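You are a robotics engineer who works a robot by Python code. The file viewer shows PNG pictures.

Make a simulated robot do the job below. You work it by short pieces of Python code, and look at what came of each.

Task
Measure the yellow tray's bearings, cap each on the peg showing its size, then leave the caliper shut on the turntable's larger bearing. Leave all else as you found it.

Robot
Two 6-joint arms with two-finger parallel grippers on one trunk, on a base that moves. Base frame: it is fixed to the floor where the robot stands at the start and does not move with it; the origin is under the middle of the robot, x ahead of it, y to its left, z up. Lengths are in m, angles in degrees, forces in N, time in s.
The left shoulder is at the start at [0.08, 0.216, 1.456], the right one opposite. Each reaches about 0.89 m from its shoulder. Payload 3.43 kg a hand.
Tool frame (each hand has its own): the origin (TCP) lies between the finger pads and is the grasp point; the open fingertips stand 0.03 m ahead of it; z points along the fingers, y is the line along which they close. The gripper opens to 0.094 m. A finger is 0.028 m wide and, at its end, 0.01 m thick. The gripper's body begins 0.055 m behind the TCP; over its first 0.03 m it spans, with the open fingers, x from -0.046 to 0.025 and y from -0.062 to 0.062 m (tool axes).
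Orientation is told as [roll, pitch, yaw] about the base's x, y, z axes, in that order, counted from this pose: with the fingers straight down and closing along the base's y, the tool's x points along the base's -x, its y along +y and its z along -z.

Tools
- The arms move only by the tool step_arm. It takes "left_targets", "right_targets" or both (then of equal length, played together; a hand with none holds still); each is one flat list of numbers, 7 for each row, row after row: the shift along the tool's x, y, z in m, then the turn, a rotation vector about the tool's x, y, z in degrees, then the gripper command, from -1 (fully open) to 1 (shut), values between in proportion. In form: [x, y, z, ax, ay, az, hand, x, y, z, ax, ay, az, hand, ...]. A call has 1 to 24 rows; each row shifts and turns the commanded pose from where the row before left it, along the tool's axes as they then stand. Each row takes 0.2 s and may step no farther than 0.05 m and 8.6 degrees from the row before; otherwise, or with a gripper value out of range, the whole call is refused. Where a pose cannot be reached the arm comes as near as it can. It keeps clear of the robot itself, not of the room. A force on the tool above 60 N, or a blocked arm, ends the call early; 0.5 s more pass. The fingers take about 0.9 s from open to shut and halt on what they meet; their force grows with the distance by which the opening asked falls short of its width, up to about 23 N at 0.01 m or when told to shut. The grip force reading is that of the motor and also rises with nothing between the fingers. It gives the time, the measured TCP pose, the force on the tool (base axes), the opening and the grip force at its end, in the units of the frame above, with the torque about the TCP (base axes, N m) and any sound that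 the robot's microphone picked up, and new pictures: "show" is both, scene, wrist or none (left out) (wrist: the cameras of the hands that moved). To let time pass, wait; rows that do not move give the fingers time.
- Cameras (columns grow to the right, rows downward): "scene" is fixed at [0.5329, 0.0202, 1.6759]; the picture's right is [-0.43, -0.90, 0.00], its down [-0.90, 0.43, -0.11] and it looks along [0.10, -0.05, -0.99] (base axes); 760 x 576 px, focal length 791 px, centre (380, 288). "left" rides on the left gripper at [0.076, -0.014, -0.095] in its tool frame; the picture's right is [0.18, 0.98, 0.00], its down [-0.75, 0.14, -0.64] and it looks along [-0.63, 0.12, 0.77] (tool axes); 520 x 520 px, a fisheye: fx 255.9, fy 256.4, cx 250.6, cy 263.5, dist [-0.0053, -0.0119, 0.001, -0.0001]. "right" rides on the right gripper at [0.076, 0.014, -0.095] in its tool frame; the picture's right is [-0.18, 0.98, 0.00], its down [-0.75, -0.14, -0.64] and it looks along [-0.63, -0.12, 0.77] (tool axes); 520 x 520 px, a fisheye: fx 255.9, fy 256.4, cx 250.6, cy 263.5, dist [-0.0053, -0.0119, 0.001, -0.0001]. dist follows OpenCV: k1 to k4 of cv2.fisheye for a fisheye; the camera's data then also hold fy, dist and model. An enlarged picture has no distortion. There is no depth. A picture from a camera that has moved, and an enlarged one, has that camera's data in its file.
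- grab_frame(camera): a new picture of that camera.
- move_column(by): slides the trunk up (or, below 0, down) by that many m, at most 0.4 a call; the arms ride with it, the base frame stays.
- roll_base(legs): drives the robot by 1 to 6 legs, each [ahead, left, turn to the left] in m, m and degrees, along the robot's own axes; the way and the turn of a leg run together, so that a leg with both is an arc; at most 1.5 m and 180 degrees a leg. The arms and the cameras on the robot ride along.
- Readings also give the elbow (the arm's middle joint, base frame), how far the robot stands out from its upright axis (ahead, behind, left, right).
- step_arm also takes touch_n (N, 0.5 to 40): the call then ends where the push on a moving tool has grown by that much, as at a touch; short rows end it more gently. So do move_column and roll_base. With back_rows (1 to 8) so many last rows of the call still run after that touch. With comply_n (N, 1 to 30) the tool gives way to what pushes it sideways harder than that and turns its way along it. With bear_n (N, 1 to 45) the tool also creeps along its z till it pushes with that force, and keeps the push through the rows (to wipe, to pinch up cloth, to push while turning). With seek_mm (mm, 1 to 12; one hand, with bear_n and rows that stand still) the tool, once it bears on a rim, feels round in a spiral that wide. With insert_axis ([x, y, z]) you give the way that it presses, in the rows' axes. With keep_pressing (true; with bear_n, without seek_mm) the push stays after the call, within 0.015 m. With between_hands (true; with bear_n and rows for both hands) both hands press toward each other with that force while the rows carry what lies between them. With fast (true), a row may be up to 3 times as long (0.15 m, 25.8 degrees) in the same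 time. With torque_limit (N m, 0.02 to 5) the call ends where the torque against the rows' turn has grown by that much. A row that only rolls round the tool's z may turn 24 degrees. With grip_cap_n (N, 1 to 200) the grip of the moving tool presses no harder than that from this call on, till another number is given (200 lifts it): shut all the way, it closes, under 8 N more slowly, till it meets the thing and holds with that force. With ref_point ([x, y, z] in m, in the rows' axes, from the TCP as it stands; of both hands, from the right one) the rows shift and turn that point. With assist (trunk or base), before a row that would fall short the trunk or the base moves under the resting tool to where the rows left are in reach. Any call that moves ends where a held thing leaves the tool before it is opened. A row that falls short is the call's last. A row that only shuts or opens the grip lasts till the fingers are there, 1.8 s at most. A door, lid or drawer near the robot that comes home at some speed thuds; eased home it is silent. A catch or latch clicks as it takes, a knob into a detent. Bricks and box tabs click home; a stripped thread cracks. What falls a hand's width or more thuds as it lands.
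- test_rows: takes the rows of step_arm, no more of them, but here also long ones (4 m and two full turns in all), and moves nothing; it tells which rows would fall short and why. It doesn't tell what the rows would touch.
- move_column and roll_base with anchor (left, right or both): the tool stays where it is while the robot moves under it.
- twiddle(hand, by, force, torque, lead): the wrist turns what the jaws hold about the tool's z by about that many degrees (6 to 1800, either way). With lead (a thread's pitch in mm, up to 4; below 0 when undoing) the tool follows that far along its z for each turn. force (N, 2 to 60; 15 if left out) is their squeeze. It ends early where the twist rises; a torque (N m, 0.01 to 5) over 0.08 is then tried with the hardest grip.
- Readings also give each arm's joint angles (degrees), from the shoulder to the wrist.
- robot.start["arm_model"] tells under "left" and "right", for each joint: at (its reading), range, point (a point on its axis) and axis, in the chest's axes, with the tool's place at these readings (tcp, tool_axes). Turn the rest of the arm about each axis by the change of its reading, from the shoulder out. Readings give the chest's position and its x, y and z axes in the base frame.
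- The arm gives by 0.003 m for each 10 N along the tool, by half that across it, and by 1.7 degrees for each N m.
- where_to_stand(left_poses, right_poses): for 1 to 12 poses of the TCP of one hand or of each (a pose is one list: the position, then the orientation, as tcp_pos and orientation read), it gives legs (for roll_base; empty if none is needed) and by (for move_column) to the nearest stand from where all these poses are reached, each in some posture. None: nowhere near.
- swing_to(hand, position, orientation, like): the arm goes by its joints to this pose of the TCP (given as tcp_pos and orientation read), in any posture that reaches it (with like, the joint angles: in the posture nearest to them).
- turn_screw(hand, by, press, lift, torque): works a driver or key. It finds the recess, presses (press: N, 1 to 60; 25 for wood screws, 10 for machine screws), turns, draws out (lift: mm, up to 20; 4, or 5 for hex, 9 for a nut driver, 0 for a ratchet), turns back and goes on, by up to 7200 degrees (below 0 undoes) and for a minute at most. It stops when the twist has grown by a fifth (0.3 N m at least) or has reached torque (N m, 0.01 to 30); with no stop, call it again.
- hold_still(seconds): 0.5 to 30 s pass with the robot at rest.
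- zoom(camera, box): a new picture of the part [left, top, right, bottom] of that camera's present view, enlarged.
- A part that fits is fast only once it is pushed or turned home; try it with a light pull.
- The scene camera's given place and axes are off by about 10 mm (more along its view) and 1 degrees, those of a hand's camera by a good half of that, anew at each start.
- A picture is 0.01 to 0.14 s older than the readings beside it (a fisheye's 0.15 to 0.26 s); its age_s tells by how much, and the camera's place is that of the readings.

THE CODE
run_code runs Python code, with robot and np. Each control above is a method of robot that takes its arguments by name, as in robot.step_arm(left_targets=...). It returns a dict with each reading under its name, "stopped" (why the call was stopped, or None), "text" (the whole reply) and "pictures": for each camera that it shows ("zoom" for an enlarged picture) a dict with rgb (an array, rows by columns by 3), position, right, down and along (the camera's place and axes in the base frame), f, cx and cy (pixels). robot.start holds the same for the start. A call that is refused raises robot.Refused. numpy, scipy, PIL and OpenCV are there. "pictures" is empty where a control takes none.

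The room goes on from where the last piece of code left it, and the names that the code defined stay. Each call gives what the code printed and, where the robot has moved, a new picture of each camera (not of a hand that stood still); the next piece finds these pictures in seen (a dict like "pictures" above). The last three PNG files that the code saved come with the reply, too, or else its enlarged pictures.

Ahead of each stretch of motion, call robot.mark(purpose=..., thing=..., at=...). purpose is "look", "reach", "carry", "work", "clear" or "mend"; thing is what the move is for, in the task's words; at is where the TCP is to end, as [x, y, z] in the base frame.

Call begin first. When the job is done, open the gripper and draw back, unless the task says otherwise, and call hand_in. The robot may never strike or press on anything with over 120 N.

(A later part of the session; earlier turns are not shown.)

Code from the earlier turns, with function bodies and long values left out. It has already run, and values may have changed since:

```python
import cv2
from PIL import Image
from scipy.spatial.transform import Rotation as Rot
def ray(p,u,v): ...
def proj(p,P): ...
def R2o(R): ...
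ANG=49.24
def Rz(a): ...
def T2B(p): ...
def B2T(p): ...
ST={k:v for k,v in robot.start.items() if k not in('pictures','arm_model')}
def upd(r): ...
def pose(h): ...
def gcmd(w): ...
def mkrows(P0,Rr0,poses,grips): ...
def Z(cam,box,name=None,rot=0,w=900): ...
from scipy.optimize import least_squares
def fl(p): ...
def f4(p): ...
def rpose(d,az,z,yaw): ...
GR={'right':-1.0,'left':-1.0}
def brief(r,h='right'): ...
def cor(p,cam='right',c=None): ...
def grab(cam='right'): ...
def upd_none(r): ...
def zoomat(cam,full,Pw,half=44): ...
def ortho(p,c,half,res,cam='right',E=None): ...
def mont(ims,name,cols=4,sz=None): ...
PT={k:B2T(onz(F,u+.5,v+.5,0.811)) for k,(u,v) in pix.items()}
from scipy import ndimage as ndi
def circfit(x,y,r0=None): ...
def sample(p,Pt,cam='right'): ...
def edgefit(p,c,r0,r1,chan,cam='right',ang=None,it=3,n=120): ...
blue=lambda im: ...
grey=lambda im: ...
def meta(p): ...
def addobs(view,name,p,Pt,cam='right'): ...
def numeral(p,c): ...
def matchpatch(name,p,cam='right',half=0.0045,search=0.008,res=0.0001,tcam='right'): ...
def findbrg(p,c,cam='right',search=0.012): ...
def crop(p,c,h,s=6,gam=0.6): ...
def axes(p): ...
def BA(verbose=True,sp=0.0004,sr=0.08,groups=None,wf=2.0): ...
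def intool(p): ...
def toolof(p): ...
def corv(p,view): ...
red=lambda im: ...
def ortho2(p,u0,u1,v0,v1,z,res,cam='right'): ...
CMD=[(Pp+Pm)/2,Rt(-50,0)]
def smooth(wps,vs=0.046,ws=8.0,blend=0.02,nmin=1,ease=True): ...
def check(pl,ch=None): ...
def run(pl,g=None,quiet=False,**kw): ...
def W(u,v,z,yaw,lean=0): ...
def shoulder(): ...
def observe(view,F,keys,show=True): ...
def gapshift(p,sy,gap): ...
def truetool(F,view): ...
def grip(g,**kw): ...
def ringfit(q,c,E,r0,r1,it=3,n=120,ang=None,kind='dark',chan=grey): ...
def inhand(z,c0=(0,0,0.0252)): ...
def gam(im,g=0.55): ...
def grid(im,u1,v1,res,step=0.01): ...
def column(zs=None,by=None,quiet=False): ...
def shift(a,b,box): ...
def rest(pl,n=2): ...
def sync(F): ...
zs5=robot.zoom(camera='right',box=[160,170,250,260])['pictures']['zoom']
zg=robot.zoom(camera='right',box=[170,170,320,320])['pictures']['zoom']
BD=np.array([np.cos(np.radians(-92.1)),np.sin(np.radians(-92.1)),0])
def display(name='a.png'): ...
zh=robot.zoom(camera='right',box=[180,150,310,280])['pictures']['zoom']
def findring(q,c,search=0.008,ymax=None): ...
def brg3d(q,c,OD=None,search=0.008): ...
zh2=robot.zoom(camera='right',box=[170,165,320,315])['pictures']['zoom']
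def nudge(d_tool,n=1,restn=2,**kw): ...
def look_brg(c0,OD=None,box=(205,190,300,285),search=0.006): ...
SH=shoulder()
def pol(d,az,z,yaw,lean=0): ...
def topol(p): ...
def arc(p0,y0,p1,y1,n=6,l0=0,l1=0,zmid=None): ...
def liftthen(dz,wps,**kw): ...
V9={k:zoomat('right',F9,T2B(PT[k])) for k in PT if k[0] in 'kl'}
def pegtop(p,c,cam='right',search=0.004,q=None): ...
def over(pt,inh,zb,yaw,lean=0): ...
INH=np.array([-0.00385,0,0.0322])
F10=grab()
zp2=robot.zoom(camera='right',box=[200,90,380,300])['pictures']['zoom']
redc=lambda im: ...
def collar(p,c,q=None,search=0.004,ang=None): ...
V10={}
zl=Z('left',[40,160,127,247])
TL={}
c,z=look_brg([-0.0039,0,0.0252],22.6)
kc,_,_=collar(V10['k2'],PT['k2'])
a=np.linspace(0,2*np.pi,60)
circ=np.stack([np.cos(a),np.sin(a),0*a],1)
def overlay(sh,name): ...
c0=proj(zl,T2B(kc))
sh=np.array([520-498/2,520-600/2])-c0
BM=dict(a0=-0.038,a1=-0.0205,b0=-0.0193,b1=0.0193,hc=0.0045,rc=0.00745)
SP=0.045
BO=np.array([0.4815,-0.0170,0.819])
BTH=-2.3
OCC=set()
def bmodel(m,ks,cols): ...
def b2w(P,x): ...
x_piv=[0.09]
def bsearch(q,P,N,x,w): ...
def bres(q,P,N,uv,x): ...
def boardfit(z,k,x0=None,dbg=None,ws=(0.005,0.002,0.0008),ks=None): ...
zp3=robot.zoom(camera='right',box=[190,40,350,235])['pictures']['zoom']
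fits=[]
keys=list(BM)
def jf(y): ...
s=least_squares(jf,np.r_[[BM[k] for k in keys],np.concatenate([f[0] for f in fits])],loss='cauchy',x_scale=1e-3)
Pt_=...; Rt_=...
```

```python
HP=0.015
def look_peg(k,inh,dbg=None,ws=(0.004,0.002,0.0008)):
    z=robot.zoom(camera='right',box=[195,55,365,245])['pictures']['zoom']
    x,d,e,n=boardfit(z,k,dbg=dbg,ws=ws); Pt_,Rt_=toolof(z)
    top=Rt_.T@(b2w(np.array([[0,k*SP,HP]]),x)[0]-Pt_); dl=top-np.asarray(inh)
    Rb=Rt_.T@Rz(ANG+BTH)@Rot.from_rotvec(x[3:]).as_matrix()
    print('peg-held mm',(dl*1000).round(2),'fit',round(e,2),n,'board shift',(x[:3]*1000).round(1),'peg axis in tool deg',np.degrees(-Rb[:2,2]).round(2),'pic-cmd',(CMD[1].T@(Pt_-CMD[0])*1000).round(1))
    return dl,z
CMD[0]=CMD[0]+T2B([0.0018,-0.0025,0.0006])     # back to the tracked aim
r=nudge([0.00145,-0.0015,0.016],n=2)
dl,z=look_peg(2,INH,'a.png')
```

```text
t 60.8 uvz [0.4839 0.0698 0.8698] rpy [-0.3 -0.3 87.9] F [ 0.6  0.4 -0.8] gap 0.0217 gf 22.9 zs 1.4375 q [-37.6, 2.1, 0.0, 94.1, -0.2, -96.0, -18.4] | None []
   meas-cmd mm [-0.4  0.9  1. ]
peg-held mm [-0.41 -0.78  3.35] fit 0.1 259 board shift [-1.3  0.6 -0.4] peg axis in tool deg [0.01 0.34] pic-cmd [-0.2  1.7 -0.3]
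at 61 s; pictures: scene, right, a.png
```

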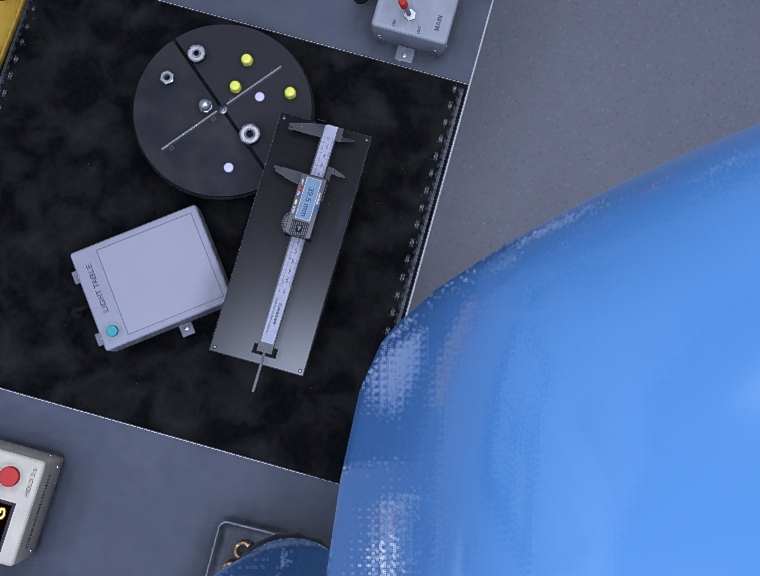

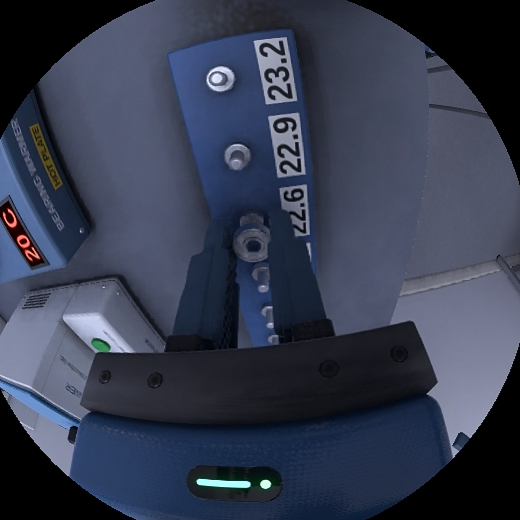

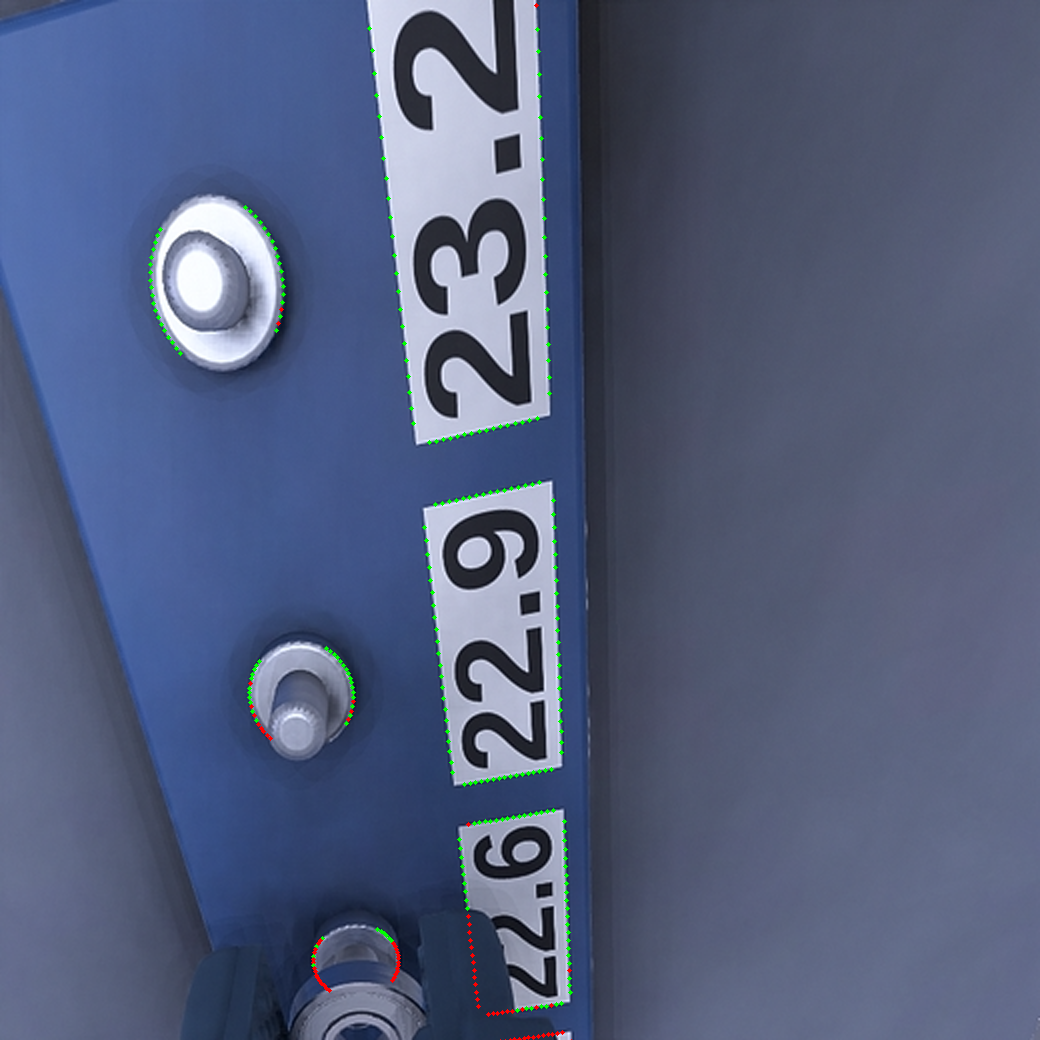

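```python
def run(pl,g=None,quiet=False,**kw):
    gs=[GR['right']]*len(pl) if g is None else (list(g) if np.ndim(g) else [g]*len(pl))
    for i in range(0,len(pl),24):
        part=pl[i:i+24]
        r=upd(robot.step_arm(right_targets=mkrows(CMD[0],CMD[1],part,gs[i:i+24]),**kw))
        GR['right']=gs[min(i+24,len(pl))-1]
        if r['stopped']:
            Pm,Rm=pose('right')
            if "on the row's line" in r['stopped']:
                j=int(r['stopped'].split('row ')[1].split()[0].strip(':,'))-1
                a=part[j-1][0] if j>0 else CMD[0]; b=part[j][0]
                k=j
                while np.linalg.norm(b-a)<1e-6 and k>0: k-=1; a=part[k-1][0] if k>0 else CMD[0]
                d=(b-a)/max(np.linalg.norm(b-a),1e-9); CMD[0]=a+d*((Pm-a)@d); CMD[1]=part[j][1]
            else: CMD[0],CMD[1]=Pm,Rm
            break
        elif kw.get('bear_n'): CMD[0]=pose('right')[0]; CMD[1]=part[-1][1]
        else: CMD[0],CMD[1]=part[-1]
    if not quiet: brief(r); print('   meas-cmd mm',(B2T(pose('right')[0]-CMD[0])*1000).round(1))
    return r
def brief(r,h='right'):
    P,R=pose(h); o=R2o(Rz(-ANG)@R)
    ex=[l for l in r['text'].split('\n') if not any(l.startswith(k) for k in ('time_s','left_','right_','trunk tr','robot x','stands','chest','left joints','right joints','at ','stops so'))]
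    print('t',r['time_s'],'uvz',f4(B2T(P)),'rpy',o.round(1),'F',B2T(r[h+'_wrist_force']).round(1),'gap',r[h+'_finger_gap'],'zs',r['chest position'][2],'q',np.round(r[h+'_joint angles']).astype(int).tolist(),ex)
def down(dxy,dz,first=0.0015,step=0.005,**kw):
    """correct sideways in the first short row, then straight along the tool's z"""
    R=CMD[1]; P1=CMD[0]+R@np.array([dxy[0],dxy[1],first]); n=max(1,int(np.ceil((dz-first)/step)))
    return run([(P1,R)]+[(P1+R[:,2]*(dz-first)*(i+1)/n,R) for i in range(n)],**kw)
robot.mark(purpose='work',thing='22.6 mm bearing onto its peg',at=fl(CMD[0]+np.array([0,0,-0.0185])))
r=down(dl[:2]*0.8,0.0205,touch_n=6)
zi=Z('right',[205,190,300,285],'a.png',w=800)
dl2,z=look_peg(2,INH)
```

```text
t 62.0 uvz [0.4837 0.0708 0.8645] rpy [-0.3 -0.3 87.9] F [0.1 0.5 0.2] gap 0.0217 zs 1.4374 q [-38, 2, 0, 93, 0, -95, -18] ["stopped in row 4 (right hand): the force on the tool changed by as much as was asked; the commanded pose now lies on the row's line, as far along as the tool got"]
   meas-cmd mm [-1.2  1.6  0. ]
peg-held mm [ 0.4   0.21 -1.86] fit 0.11 245 board shift [-1.1  1.3  0.3] peg axis in tool deg [0.12 0.3 ] pic-cmd [-1.5  1.1 -0.1]
at 62 s; pictures: scene, right, a.png
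```

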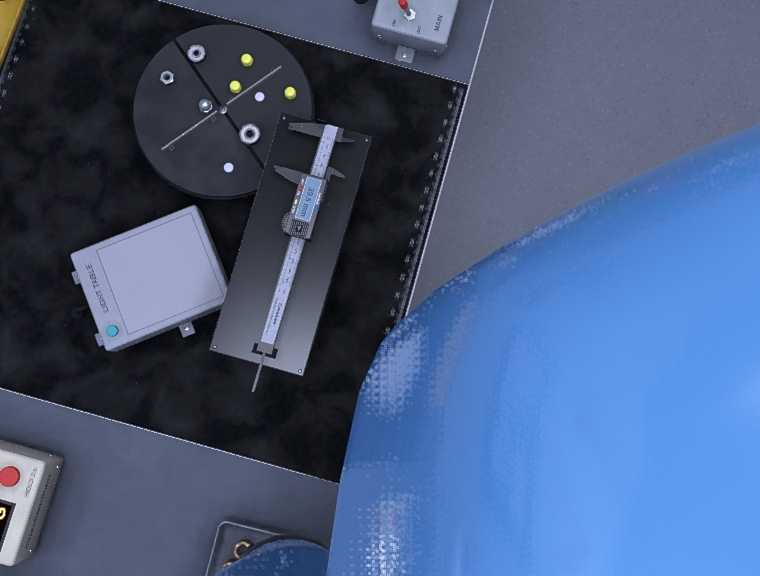

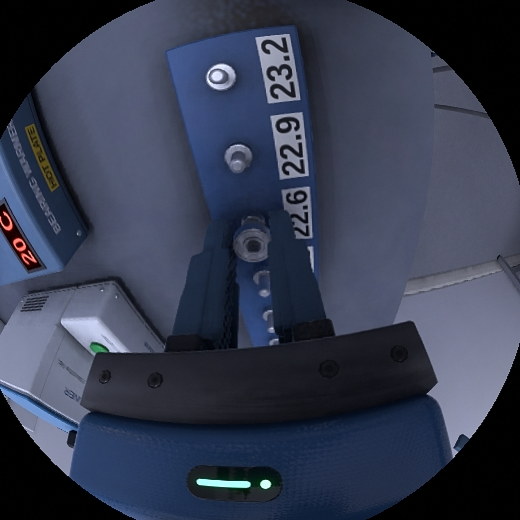

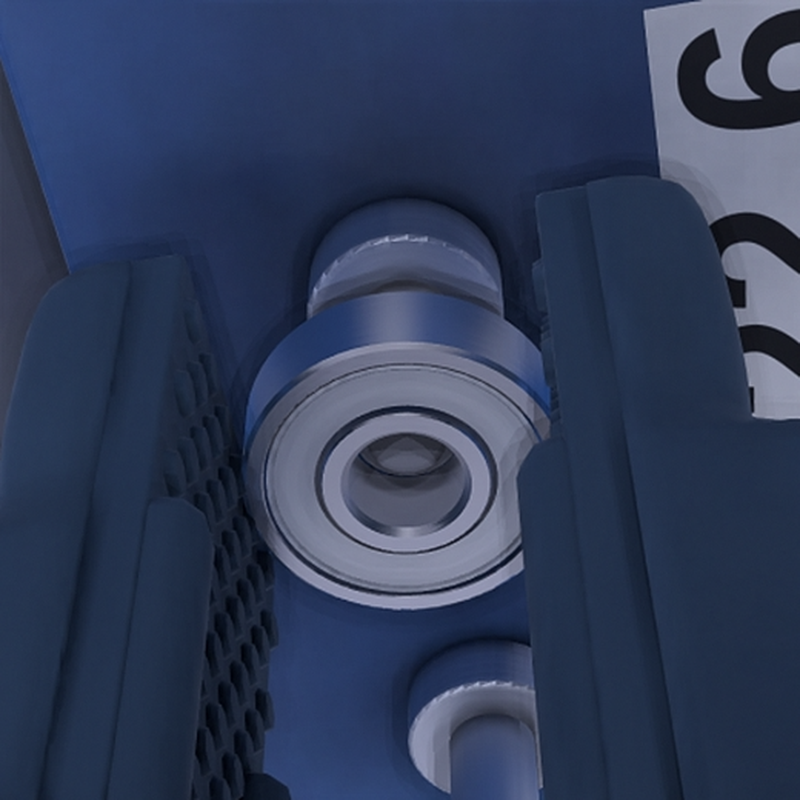

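```python
r=run([(CMD[0],CMD[1])]*5,bear_n=10,seek_mm=1.5)
zi=Z('right',[205,190,300,285],'a.png',w=800)
dl2,z=look_peg(2,INH)
c,z=look_brg([-0.0039,0,0.0252],22.6)
```

```text
t 79.7 uvz [0.4844 0.0702 0.8514] rpy [-0.2 -0.3 87.2] F [-1.3 -1.7  9.5] gap 0.0217 zs 1.4388 q [-38, 2, 0, 90, 0, -92, -18] ['the right tool went since the first touch: [-0.0002, -0.0002, -0.0003]']
   meas-cmd mm [0. 0. 0.]
peg-held mm [  0.36  -0.1  -15.68] fit 0.12 228 board shift [-1.2  1.  -0.1] peg axis in tool deg [0.   0.38] pic-cmd [-0.2  0.8  1. ]
bearing in tool mm [-2.37 -0.29 27.71] groove 9.57 err 0.372
at 80 s; pictures: scene, right, a.png
```

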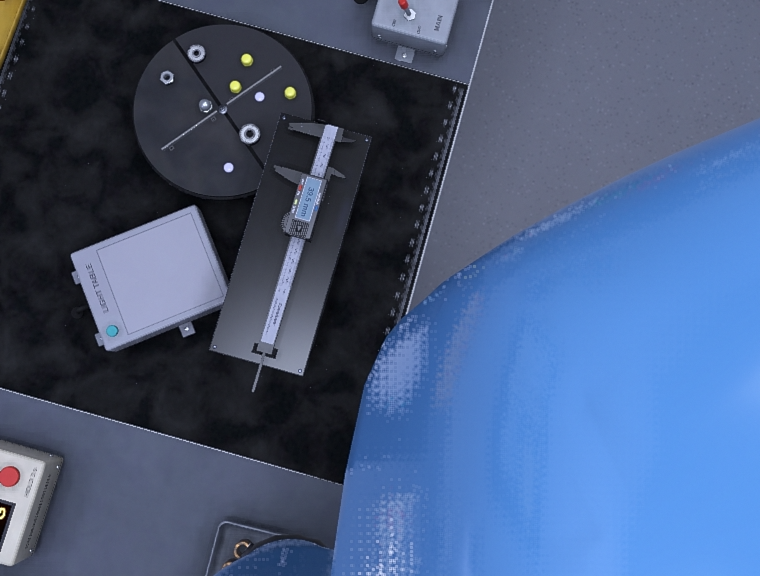

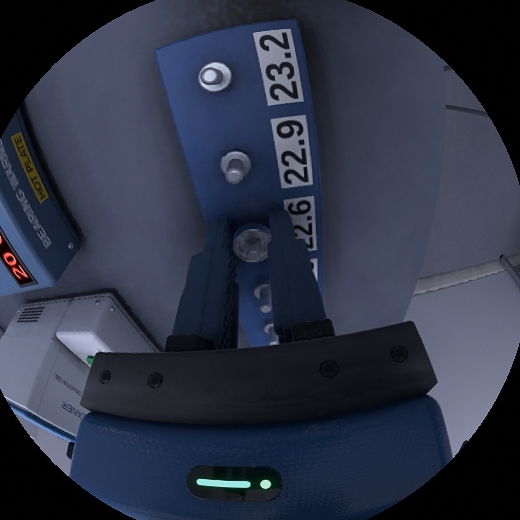

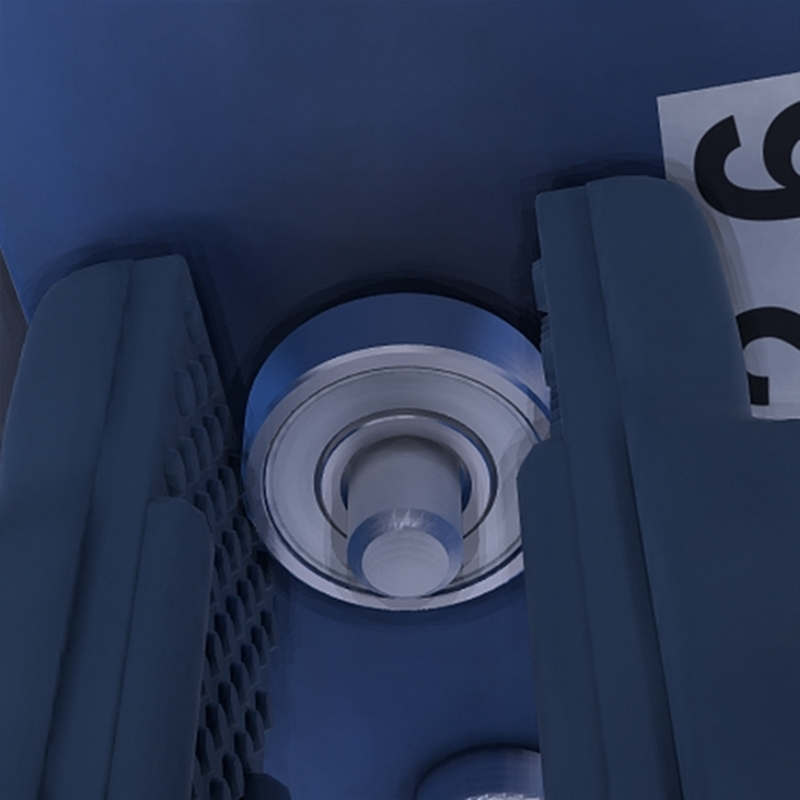

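```python
OCC.add(2)
def tipsW(pt,ztip,yaw,lean=0,xoff=0.,yoff=0.):
    """TCP pose with the fingertip-plane point (xoff,yoff) over pt at height ztip"""
    return over(pt,[xoff,yoff,0.03],ztip,yaw,lean)
def zs_for(P,R,dist=0.662):
    w=B2T(P-R[:,2]*0.205); d=np.hypot(w[0]-SH[0],w[1]-SH[1]); return w[2]+np.sqrt(max(dist**2-d**2,0))
def yaw_of(R): return float(R2o(Rz(-ANG)@R)[2])
def lean_of(R): return float(-R2o(Rz(-ANG)@R)[1])
def to_tray(name,yaw,lean,xoff,yoff,opening,zhover=0.823,zgrasp=0.804,lift=0.03,dist=0.662,go=True,thing="yellow tray's bearing"):
    Pg,Rg=tipsW(PT[name],zgrasp,yaw,lean,xoff,yoff); zs=zs_for(Pg,Rg,dist); by=min(0,zs-ST['chest position'][2])
    Ph=Pg+np.array([0,0,zhover-zgrasp-by])
    p=B2T(CMD[0]); p0=np.array([p[0],p[1],max(p[2]+lift+0.02,0.915)])
    wps=arc(p0,yaw_of(CMD[1]),B2T(Ph),yaw,n=8,l0=lean_of(CMD[1]),l1=lean,zmid=min(0.935,B2T(Ph)[2]))
    pl=liftthen(lift,wps,blend=0.012,ws=8.3); ck=check(pl); print('zs',round(zs,3),ck)
    if not go or ck['err']>1 or ck['q6min']<-113.5: print('not run'); return pl
    robot.mark(purpose='reach',thing=thing,at=fl(Pg))
    g0=GR['right']; r=run(pl,[g0]*3+[gcmd(opening)]*(len(pl)-3))
    if r['stopped']: return
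    if by<-0.003: column(by=by)
    upd(robot.hold_still(seconds=0.5))
robot.mark(purpose='clear',thing='22.6 mm bearing on its peg',at=fl(CMD[0]+np.array([0,0,0.03])))
r=grip(gcmd(0.029)); CMD[0]=pose('right')[0]
to_tray('b8',-3,5,-0.002,0.001,0.029)
F=grab(); zz=robot.zoom(camera='right',box=[180,150,330,300])['pictures']['zoom']
c,r2,e2=brg3d(cor(zz),T2B(PT['b8']),22.9); print(B2T(c),r2,e2)
Image.fromarray(grid(ortho2(zz,0.92,1.0,-0.47,-0.38,0.806,0.0001),1.0,-0.38,0.0001)).save('a.png'); print(B2T(toolof(zz)[0]),B2T(cor(zz)['position']))
```

```text
t 81.0 uvz [0.4845 0.0704 0.8513] rpy [-0.3 -0.1 87.4] F [ 0.6  0.4 -0.6] gap 0.0287 zs 1.4374 q [-38, 2, 0, 90, 0, -92, -18] []
zs 1.323 {'n': 20, 'q1': (np.float64(-37.0), np.float64(46.0)), 'q2min': np.float64(3.0), 'q4': (np.float64(46.0), np.float64(99.0)), 'q6min': np.float64(-105.7), 'q7': (np.float64(-19.0), np.float64(-11.0)), 'err': 0.0}
t 85.6 uvz [ 0.9468 -0.4268  0.9625] rpy [ 0.2 -5.1 -2.9] F [-0.5  0.5 -0.3] gap 0.0287 zs 1.4375 q [46, 44, 0, 46, 1, -85, -12] []
   meas-cmd mm [-2.2 -1.  -4.4]
t 87.6 uvz [ 0.947  -0.4269  0.8488] rpy [ 0.2 -5.1 -2.9] F [ 0.3 -0.2  0.8] gap 0.0287 zs 1.3233 q [46, 44, 0, 46, 1, -85, -12] []
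   meas-cmd mm [-2.  -1.1 -3.9]
[ 0.9536 -0.4254  0.8095] 0.0099774209408601 1.3063669717953627e-05
[ 0.9484 -0.4262  0.8482] [ 0.862  -0.4089  0.9302]
at 88 s; pictures: scene, right, left, a.png
```

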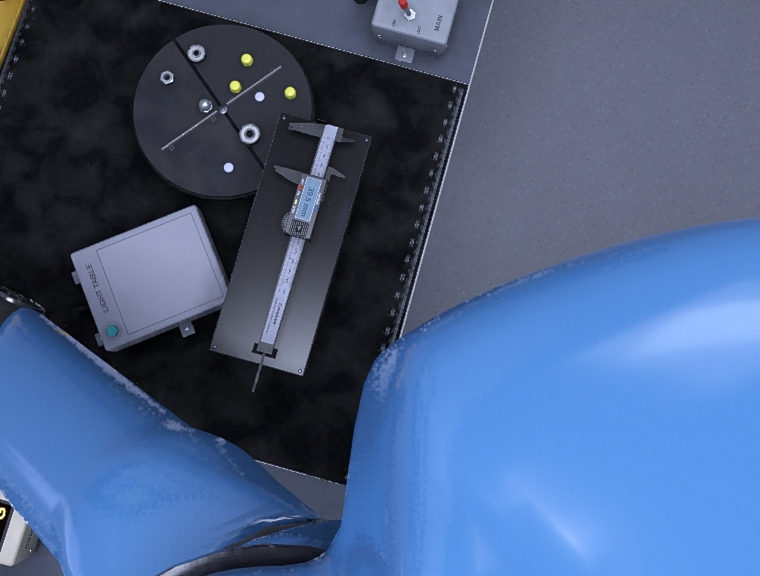

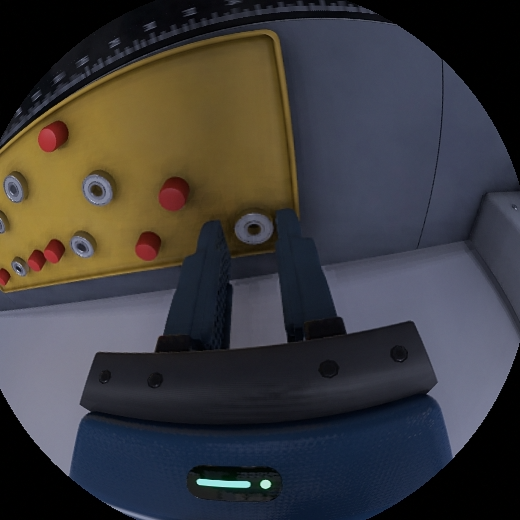

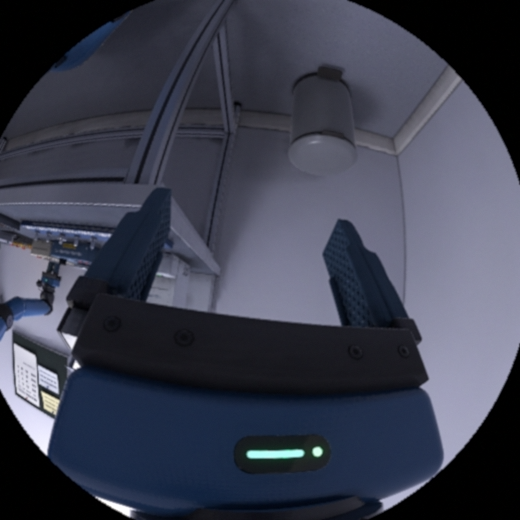

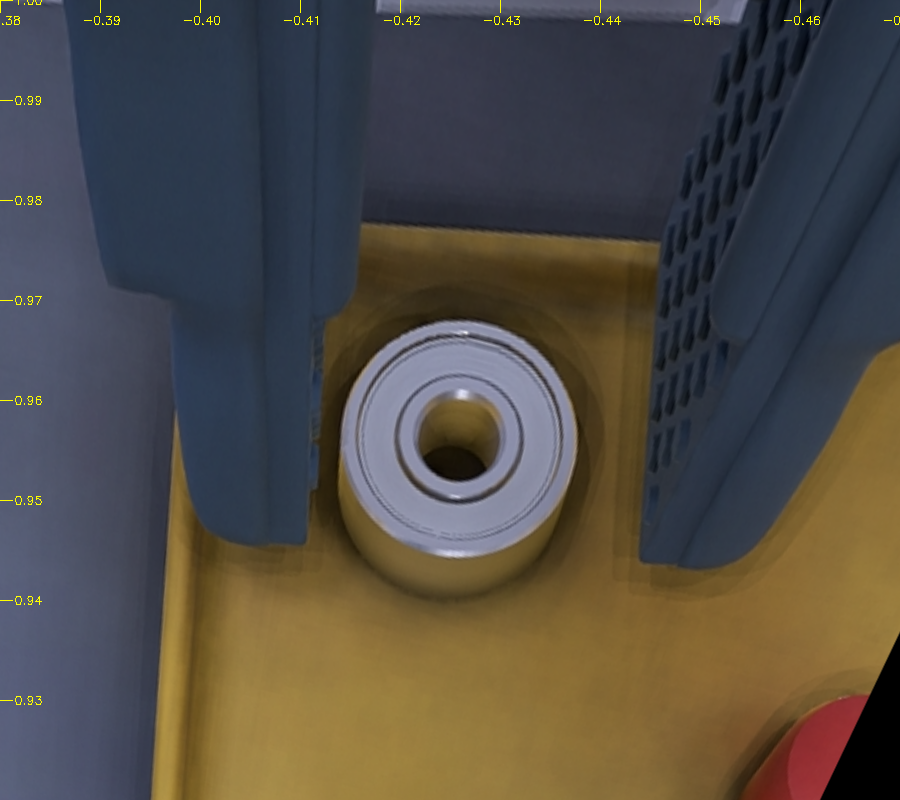

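```python
def resync(z,gain=1.0):
    m=0.5*(toolof(z)[0]+pose('right')[0]); CMD[0]=CMD[0]+gain*(m-CMD[0])
def godown(dw,first=0.003,step=0.006,**kw):
    """world displacement dw: sideways part in the first short row, then straight down"""
    R=CMD[1]; dz=-dw[2]; first=min(first,dz); P1=CMD[0]+np.array([dw[0],dw[1],-first]); n=int(np.ceil((dz-first)/step))
    return run([(P1,R)]+[(P1-np.array([0,0,(dz-first)*(i+1)/n]),R) for i in range(n)],**kw)
def tipdelta(z,cw,depth,xoff,yoff):
    """world move that brings tip-plane point (xoff,yoff) to depth under point cw, as seen in picture z"""
    P,R=toolof(z); return cw-np.array([0,0,depth])-(P+R@np.array([xoff,yoff,0.03]))
def held(OD,c0,show=None):
    """centre of the held bearing's top face and its axis, in the tool frame"""
    z=robot.zoom(camera='right',box=[205,195,300,290])['pictures']['zoom']; q=cor(intool(z))
    c,r2,e2=brg3d(q,c0,OD,0.005)
    rg=(OD/2-1.52)/1000; a=np.radians(np.arange(0,360,3)); D=np.stack([np.cos(a),np.sin(a),0*a],1); rr=np.arange(-0.0005,0.0005,0.00002)
    uv=proj(q,c+D[:,None]*(rg+rr)[None,:,None]); I=grey(cv2.remap(q['rgb'].astype(np.float32),(uv[...,0]-.5).astype(np.float32),(uv[...,1]-.5).astype(np.float32),cv2.INTER_LINEAR))
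    g=ndi.gaussian_filter1d(I,6,axis=1,order=2); k=g.argmax(1); ok=g.max(1)>0.3*np.median(g.max(1)); pts=uv[np.arange(len(a)),k][ok]
    ry=np.array([ray(q,*p)[1] for p in pts]); o=q['position']
    def f(y):
        n=np.array([y[3],y[4],1.]); X=o+ry*(((y[:3]-o)@n)/(ry@n))[:,None]; return np.r_[(np.linalg.norm(X-y[:3],axis=1)-rg)/0.00002,y[4]/0.01]
    s=least_squares(f,np.r_[c,0,0],loss='cauchy',x_scale=[1e-3]*3+[1e-2]*2); y=s.x
    print('held mm',(y[:3]*1000).round(2),'tilt deg',np.degrees(y[3:]).round(1),'err',round(np.median(np.abs(s.fun))*0.02,3))
    if show: Image.fromarray(gam(cv2.resize(z['rgb'],(700,700),interpolation=cv2.INTER_CUBIC),0.7)).save(show)
    n=np.array([y[3],y[4],1.]); return y[:3],n/np.linalg.norm(n)
resync(zz)
dw=tipdelta(zz,c,0.0046,-0.002,0.0013); print(B2T(dw)*1000)
r=godown(dw,touch_n=4)
if not r['stopped']:
    r=grip(1); hc_,hn=held(22.9,[-0.0015,0,0.0254],'a.png')
```

```text
[  0.4735  -0.3544 -13.5482]
t 89.2 uvz [ 0.9485 -0.4269  0.8348] rpy [ 0.2 -5.1 -2.9] F [ 0.8 -0.1  0.6] gap 0.0288 zs 1.3233 q [46, 45, 0, 43, 1, -82, -12] []
   meas-cmd mm [ 0.2 -0.   0. ]
t 89.7 uvz [ 0.946  -0.4263  0.8355] rpy [ 0.2 -5.2 -2.8] F [ 0.8 -0.8  1.3] gap 0.022 zs 1.3233 q [46, 44, 0, 43, 1, -82, -12] []
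held mm [ 0.31  0.65 21.76] tilt deg [ 1.  -0.8] err 0.045
at 90 s; pictures: scene, right, a.png
```

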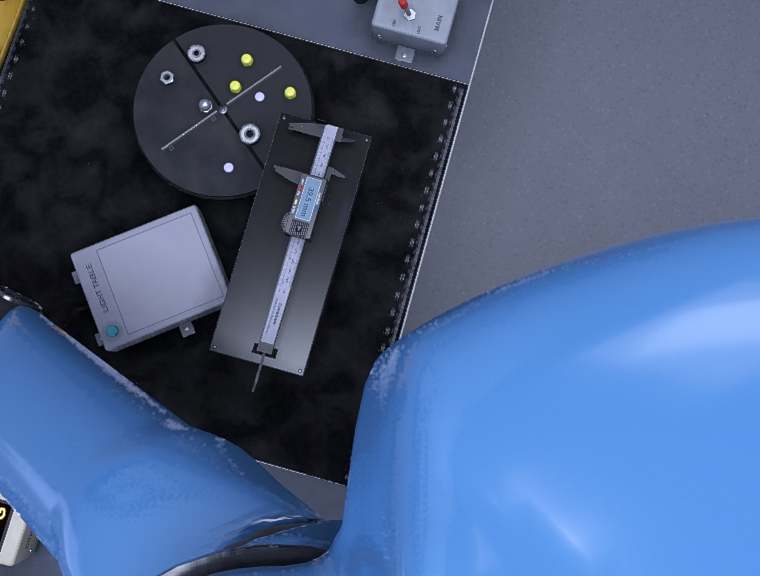

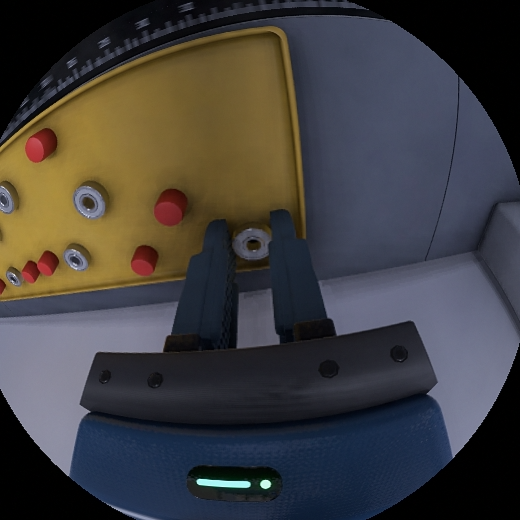

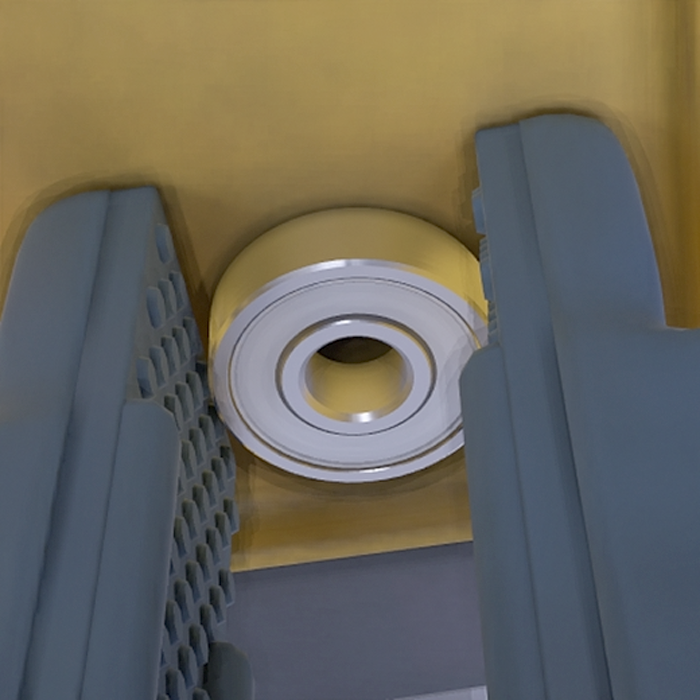

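```python
def planeE(n):
    n=np.asarray(n,float)/np.linalg.norm(n); e1=np.cross([0,1,0],n); e1/=np.linalg.norm(e1); return np.stack([e1,np.cross(n,e1)],1)
def held(OD,c0,n0=None,show=None,z=None):
    """centre of the held bearing's top face and its axis, in the tool frame"""
    z=z or robot.zoom(camera='right',box=[205,195,300,290])['pictures']['zoom']; q=cor(intool(z))
    n0=CMD[1].T@np.array([0,0,-1.]) if n0 is None else np.asarray(n0,float)
    E=planeE(n0); rg=(OD/2-1.52)/1000
    c=findring(q,c0,0.004)
    c,r1,e1=ringfit(q,c,E,0.0050,0.0072)
    c,r2,e2=ringfit(q,c,E,rg-0.00035,rg+0.00035)
    c=q['position']+(c-q['position'])*rg/r2; y=np.r_[c,n0[:2]/n0[2]]; y0=y.copy()
    for w in (0.0003,0.0002):
        E=planeE([y[3],y[4],1]); a=np.radians(np.arange(0,360,3)); D=np.stack([np.cos(a),np.sin(a)],1)@E.T; rr=np.arange(-0.0006,0.0006,0.00002)
        uv=proj(q,y[:3]+D[:,None]*(rg+rr)[None,:,None]); I=grey(cv2.remap(q['rgb'].astype(np.float32),(uv[...,0]-.5).astype(np.float32),(uv[...,1]-.5).astype(np.float32),cv2.INTER_LINEAR))
        g=ndi.gaussian_filter1d(I,4,axis=1,order=2); g[:,np.abs(rr)>w]=-1e9; k=g.argmax(1); ok=g.max(1)>0.3*np.median(g.max(1)); pts=uv[np.arange(len(a)),k][ok]
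        ry=np.array([ray(q,*p)[1] for p in pts]); o=q['position']
        def f(y):
            n=np.array([y[3],y[4],1.]); X=o+ry*(((y[:3]-o)@n)/(ry@n))[:,None]; return np.r_[(np.linalg.norm(X-y[:3],axis=1)-rg)/0.00002,y[4]/0.005]
        s=least_squares(f,y,loss='cauchy',x_scale=[1e-3]*3+[1e-2]*2); y=s.x
    print('held mm',(y[:3]*1000).round(2),'tilt deg',np.degrees(y[3:]).round(1),'err',round(np.median(np.abs(s.fun))*0.02,3),'| with expected tilt',(y0[:3]*1000).round(2),np.degrees(y0[3:]).round(1),round(e2*1000,3))
    if show:
        im=gam(cv2.resize(z['rgb'],(1040,1040),interpolation=cv2.INTER_CUBIC),0.7)
        for u,v in pts: cv2.circle(im,(int(u*2),int(v*2)),1,(255,0,0),-1)
        Image.fromarray(im).crop((150,200,900,850)).save(show)
    n=np.array([y[3],y[4],1.]); return y[:3],n/np.linalg.norm(n)
hc_,hn=held(22.9,[-0.002,0,0.0254],show='a.png')
held(22.6,[-0.0006,0,0.024],n0=[0,0,1],z=zg)
# caliper locator: patch of the beam's scale round the '30' mark
CT_C=np.array([0.4540,-0.5905,0.879]); CT=grey(ortho(zh2,CT_C,0.0075,0.0001).astype(np.float32))
def calshift(z,search=0.007):
    im=grey(ortho(z,CT_C,0.0075+search,0.0001).astype(np.float32))
    hp=lambda a: cv2.GaussianBlur(a,(0,0),1.5)-cv2.GaussianBlur(a,(0,0),10)
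    m=cv2.matchTemplate(hp(im),hp(CT),cv2.TM_CCOEFF_NORMED); i,j=np.unravel_index(m.argmax(),m.shape); n=(m.shape[0]-1)/2
    return np.array([(n-i)*0.0001,(n-j)*0.0001,0]),float(m.max())
for z_ in (zg,zh,zh2,zs5): print(calshift(z_))
Image.fromarray(cv2.resize(CT.astype(np.uint8),(450,450))).save('b.png')
```

```text
held mm [-3.59  0.05 25.9 ] tilt deg [ 5.3 -0.3] err 0.016 | with expected tilt [-3.65  0.04 25.97] [5. 0.] 0.019
held mm [-0.9  -0.06 24.37] tilt deg [-0.5 -0.1] err 0.025 | with expected tilt [-0.59 -0.01 23.93] [0. 0.] 0.016
(array([0.0012, 0.0009, 0.    ]), 0.8995033502578735)
(array([-0.0003, -0.0002,  0.    ]), 0.9264631867408752)
(array([0., 0., 0.]), 0.9285477995872498)
(array([0.0012, 0.0017, 0.    ]), 0.9155535101890564)
at 90 s; pictures: a.png, b.png
```

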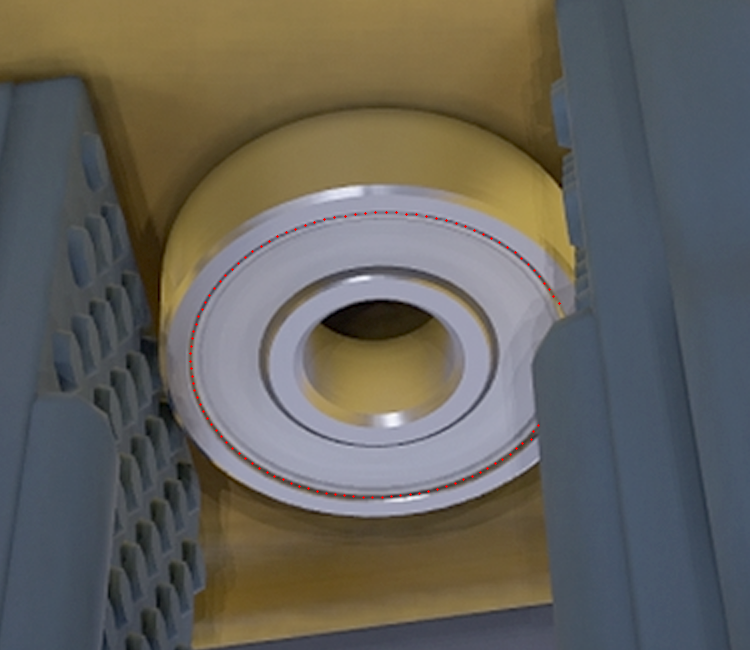

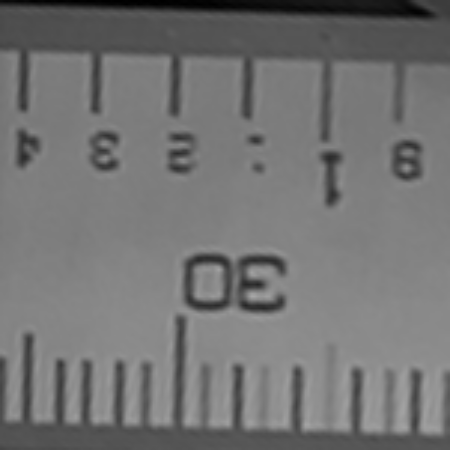

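```python
CS=np.array([-0.0003,0,0.]); GAP=[39.5]; ZS=1.432; ZPL=0.8706
def look_cal(name=None):
    z=robot.zoom(camera='right',box=[160,160,310,310])['pictures']['zoom']
    s,m=calshift(z); print('caliper shift mm',(s*1000).round(1),round(m,2),'pic-cmd',(B2T(toolof(z)[0]-CMD[0])*1000).round(1))
    if name: Image.fromarray(grid(gam(ortho2(z,0.44,0.52,-0.64,-0.56,0.879,0.00012)),0.52,-0.56,0.00012)).save(name)
    return z,s,m
def to_caliper(lean,thing='bearing to the caliper',vt=-0.6005,zs=True):
    tgt=np.array([0.4895,vt,0])+CS
    robot.mark(purpose='carry',thing=thing,at=fl(tipsW(tgt,0.873,-92,lean)[0]))
    if zs and ST['chest position'][2]<ZS-0.01: column(zs=ZS)
    p=B2T(CMD[0]); Pa,Ra=tipsW(tgt+[0.018,0.004,0],0.900,-92,lean)
    wps=arc(p,yaw_of(CMD[1]),B2T(Pa),-92,n=6,l0=lean_of(CMD[1]),l1=lean)
    pl=smooth(wps,blend=0.012,ws=8.3); pl+=[tipsW(tgt+[0.006,0.001,0],0.895,-92,lean),tipsW(tgt,0.890,-92,lean)]
    ck=check(pl); print(ck)
    if ck['err']>1 or ck['q6min']<-113.5: raise Exception('out of reach')
    return run(rest(pl))
def set_in_caliper(hc,hn,vt=-0.6005,name='a.png',th=0.007):
    z,s,m=look_cal(name)
    if m<0.7: raise Exception('caliper not found')
    CS[:]=s; resync(z,0.3); P,R=toolof(z)
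    tip=B2T(P+R@np.array([0,0,0.03])); bot=B2T(P+R@(hc+hn*th))
    d=np.array([0.4895,vt,0])+s-tip; d[2]=ZPL-bot[2]-0.0015; print('move mm',(d*1000).round(1))
    r=godown(T2B(d),step=0.004,touch_n=3)
    print('bearing bottom z',B2T(pose('right')[0]+pose('right')[1]@(hc+hn*th))[2].round(4))
    return r
to_caliper(5)
r=set_in_caliper(hc_,hn)
z,s,m=look_cal('b.png')
```

```text
t 91.6 uvz [ 0.9476 -0.427   0.9436] rpy [ 0.2 -5.2 -2.8] F [ 0.   0.1 -0.6] gap 0.022 zs 1.4324 q [46, 44, 0, 42, 1, -82, -12] []
   meas-cmd mm [-0.7 -0.1 -0.3]
{'n': 15, 'q1': (np.float64(48.0), np.float64(98.0)), 'q2min': np.float64(-3.0), 'q4': (np.float64(50.0), np.float64(111.0)), 'q6min': np.float64(-104.0), 'q7': (np.float64(-9.0), np.float64(29.0)), 'err': 0.0}
t 95.1 uvz [ 0.4879 -0.598   0.9165] rpy [  0.3  -4.9 -92. ] F [ 0.1 -0.2 -1.6] gap 0.022 zs 1.4324 q [98, -3, 0, 109, -2, -101, 26] []
   meas-cmd mm [-1.4 -0.1 -3.4]
caliper shift mm [-1.1  1.7  0. ] 0.91 pic-cmd [-0.8 -0.7 -4.2]
move mm [ -0.1   2.4 -14.1]
t 96.3 uvz [ 0.4886 -0.5958  0.9032] rpy [  0.2  -4.9 -92. ] F [0.2 0.3 0.8] gap 0.022 zs 1.4324 q [98, -4, 0, 107, -2, -99, 26] []
   meas-cmd mm [-0.2 -0.2 -1.4]
bearing bottom z 0.8707
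caliper shift mm [-0.3  0.8  0. ] 0.86 pic-cmd [-1.2 -2.  -1.6]
at 96 s; pictures: scene, right, left, a.png, b.png
```

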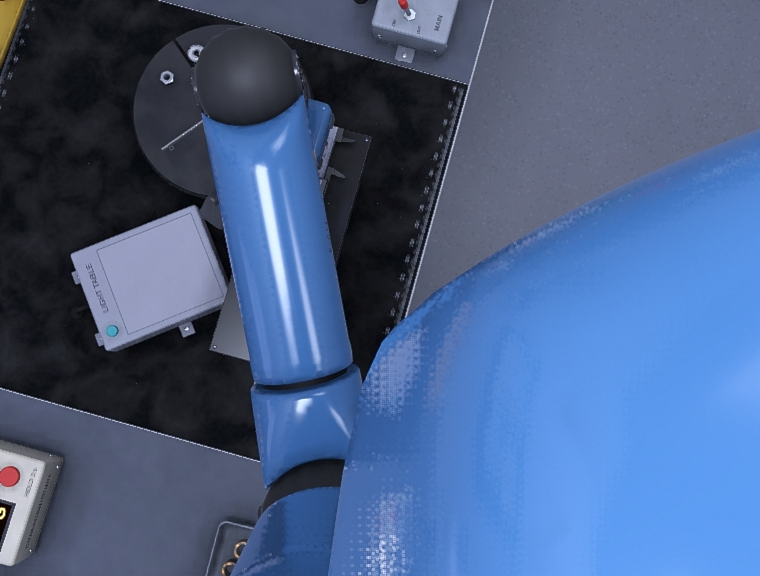

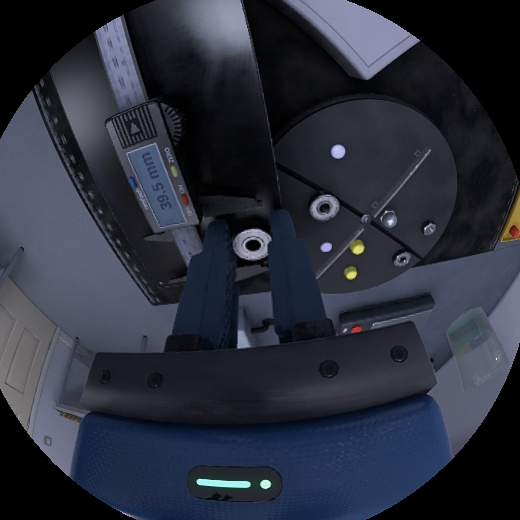

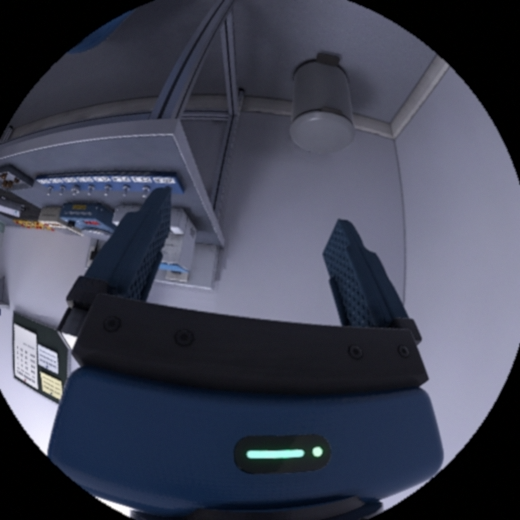

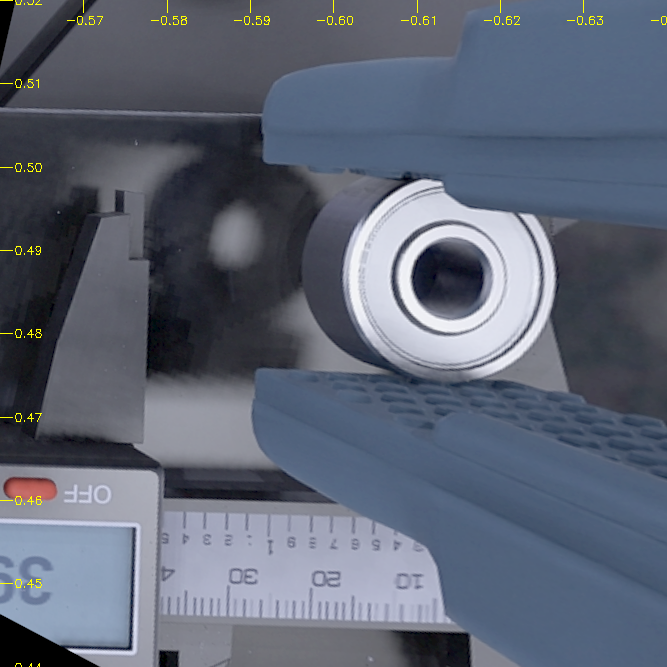

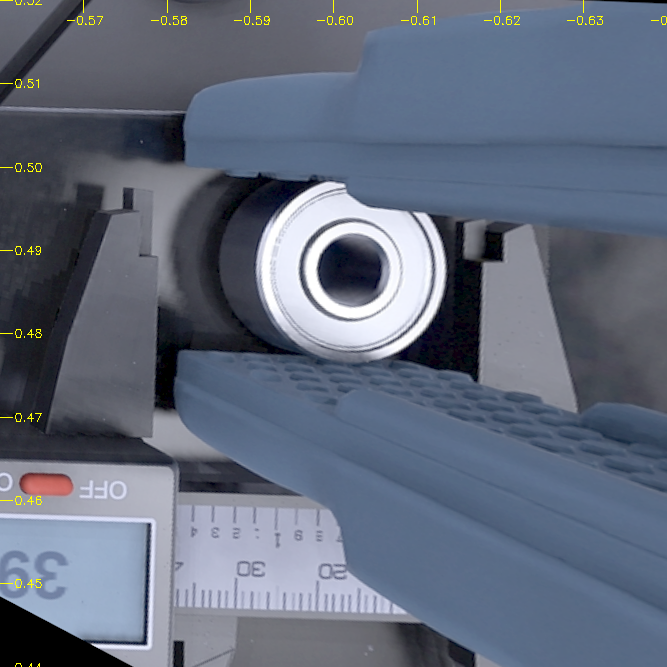

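```python
def release_in_caliper():
    robot.mark(purpose='clear',thing='bearing in the caliper',at=fl(CMD[0]+np.array([0,0,0.022])))
    return grip(gcmd(ST['right_finger_gap']+0.0035))
def slider_pt(): return np.array([0.4558+(GAP[0]-39.5)*0.000037,-0.619+GAP[0]/1000+0.0235,0])+CS
def to_slider():
    sp=slider_pt(); robot.mark(purpose='reach',thing="caliper's slider",at=fl(tipsW(sp,0.8825,-92.1)[0]))
    pl=liftthen(0.023,[tipsW(sp,0.896,-92.1)],vs=0.025); g0=GR['right']
    r=run(rest(pl,1),[g0]*3+[gcmd(0.038)]*len(pl))
    CMD[0]=CMD[0]+0.4*(pose('right')[0]-CMD[0])
    d=tipsW(sp,0.8825,-92.1)[0]-CMD[0]
    r=godown(d,touch_n=4)
    if r['stopped']: raise Exception('touched on the way to the slider')
    return grip(1)
def shut_on(ODest,press=0.0026,thing='caliper: shut on the bearing'):
    tr=(GAP[0]-ODest)/1000+press; P1=CMD[0]+T2B(BD)*tr
    robot.mark(purpose='work',thing=thing,at=fl(P1))
    fr=[0.2,0.45,0.68,0.85,0.95,1]; P0=CMD[0].copy()
    r=run(rest([(P0+(P1-P0)*t,CMD[1]) for t in fr],3)); return tr
def readout(name='a.png'):
    z=robot.zoom(camera='right',box=[195,180,335,300])['pictures']['zoom']
    Image.fromarray(gam(cv2.resize(np.rot90(z['rgb'],-1).copy(),(900,900),interpolation=cv2.INTER_CUBIC),0.75)).save(name); return z
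CS[:]=0.5*(CS+s)
g_tray=ST['right_finger_gap']
release_in_caliper(); to_slider()
TR=shut_on(g_tray*1000+0.9); readout()
```

```text
t 97.0 uvz [ 0.4886 -0.5956  0.9031] rpy [  0.3  -4.9 -92. ] F [-0.9 -0.3 -0.2] gap 0.026 zs 1.4324 q [98, -4, 0, 108, -2, -99, 26] []
t 98.8 uvz [ 0.4531 -0.5566  0.9245] rpy [  0.4   0.3 -91.9] F [1.3 0.7 0.1] gap 0.0382 zs 1.4324 q [102, -9, 0, 116, 0, -108, 22] []
   meas-cmd mm [-2.  -1.8 -1.5]
t 99.7 uvz [ 0.4564 -0.5553  0.9114] rpy [  0.3   0.5 -91.9] F [ 0.4 -0.9  0.1] gap 0.0382 zs 1.4324 q [102, -9, 0, 114, 0, -105, 22] []
   meas-cmd mm [ 1.3 -0.6 -1.1]
t 100.5 uvz [ 0.456  -0.5552  0.9114] rpy [  0.3   0.5 -91.9] F [-0.8 -0.7 -0.1] gap 0.0261 zs 1.4324 q [102, -9, 0, 114, 0, -105, 22] []
t 102.4 uvz [ 0.4548 -0.5719  0.9109] rpy [  0.3   0.5 -91.9] F [-0.7  2.   0.6] gap 0.0261 zs 1.4328 q [103, -6, 0, 112, 0, -106, 21] []
   meas-cmd mm [ 0.4  2.1 -1.6]
at 102 s; pictures: scene, right, a.png
```

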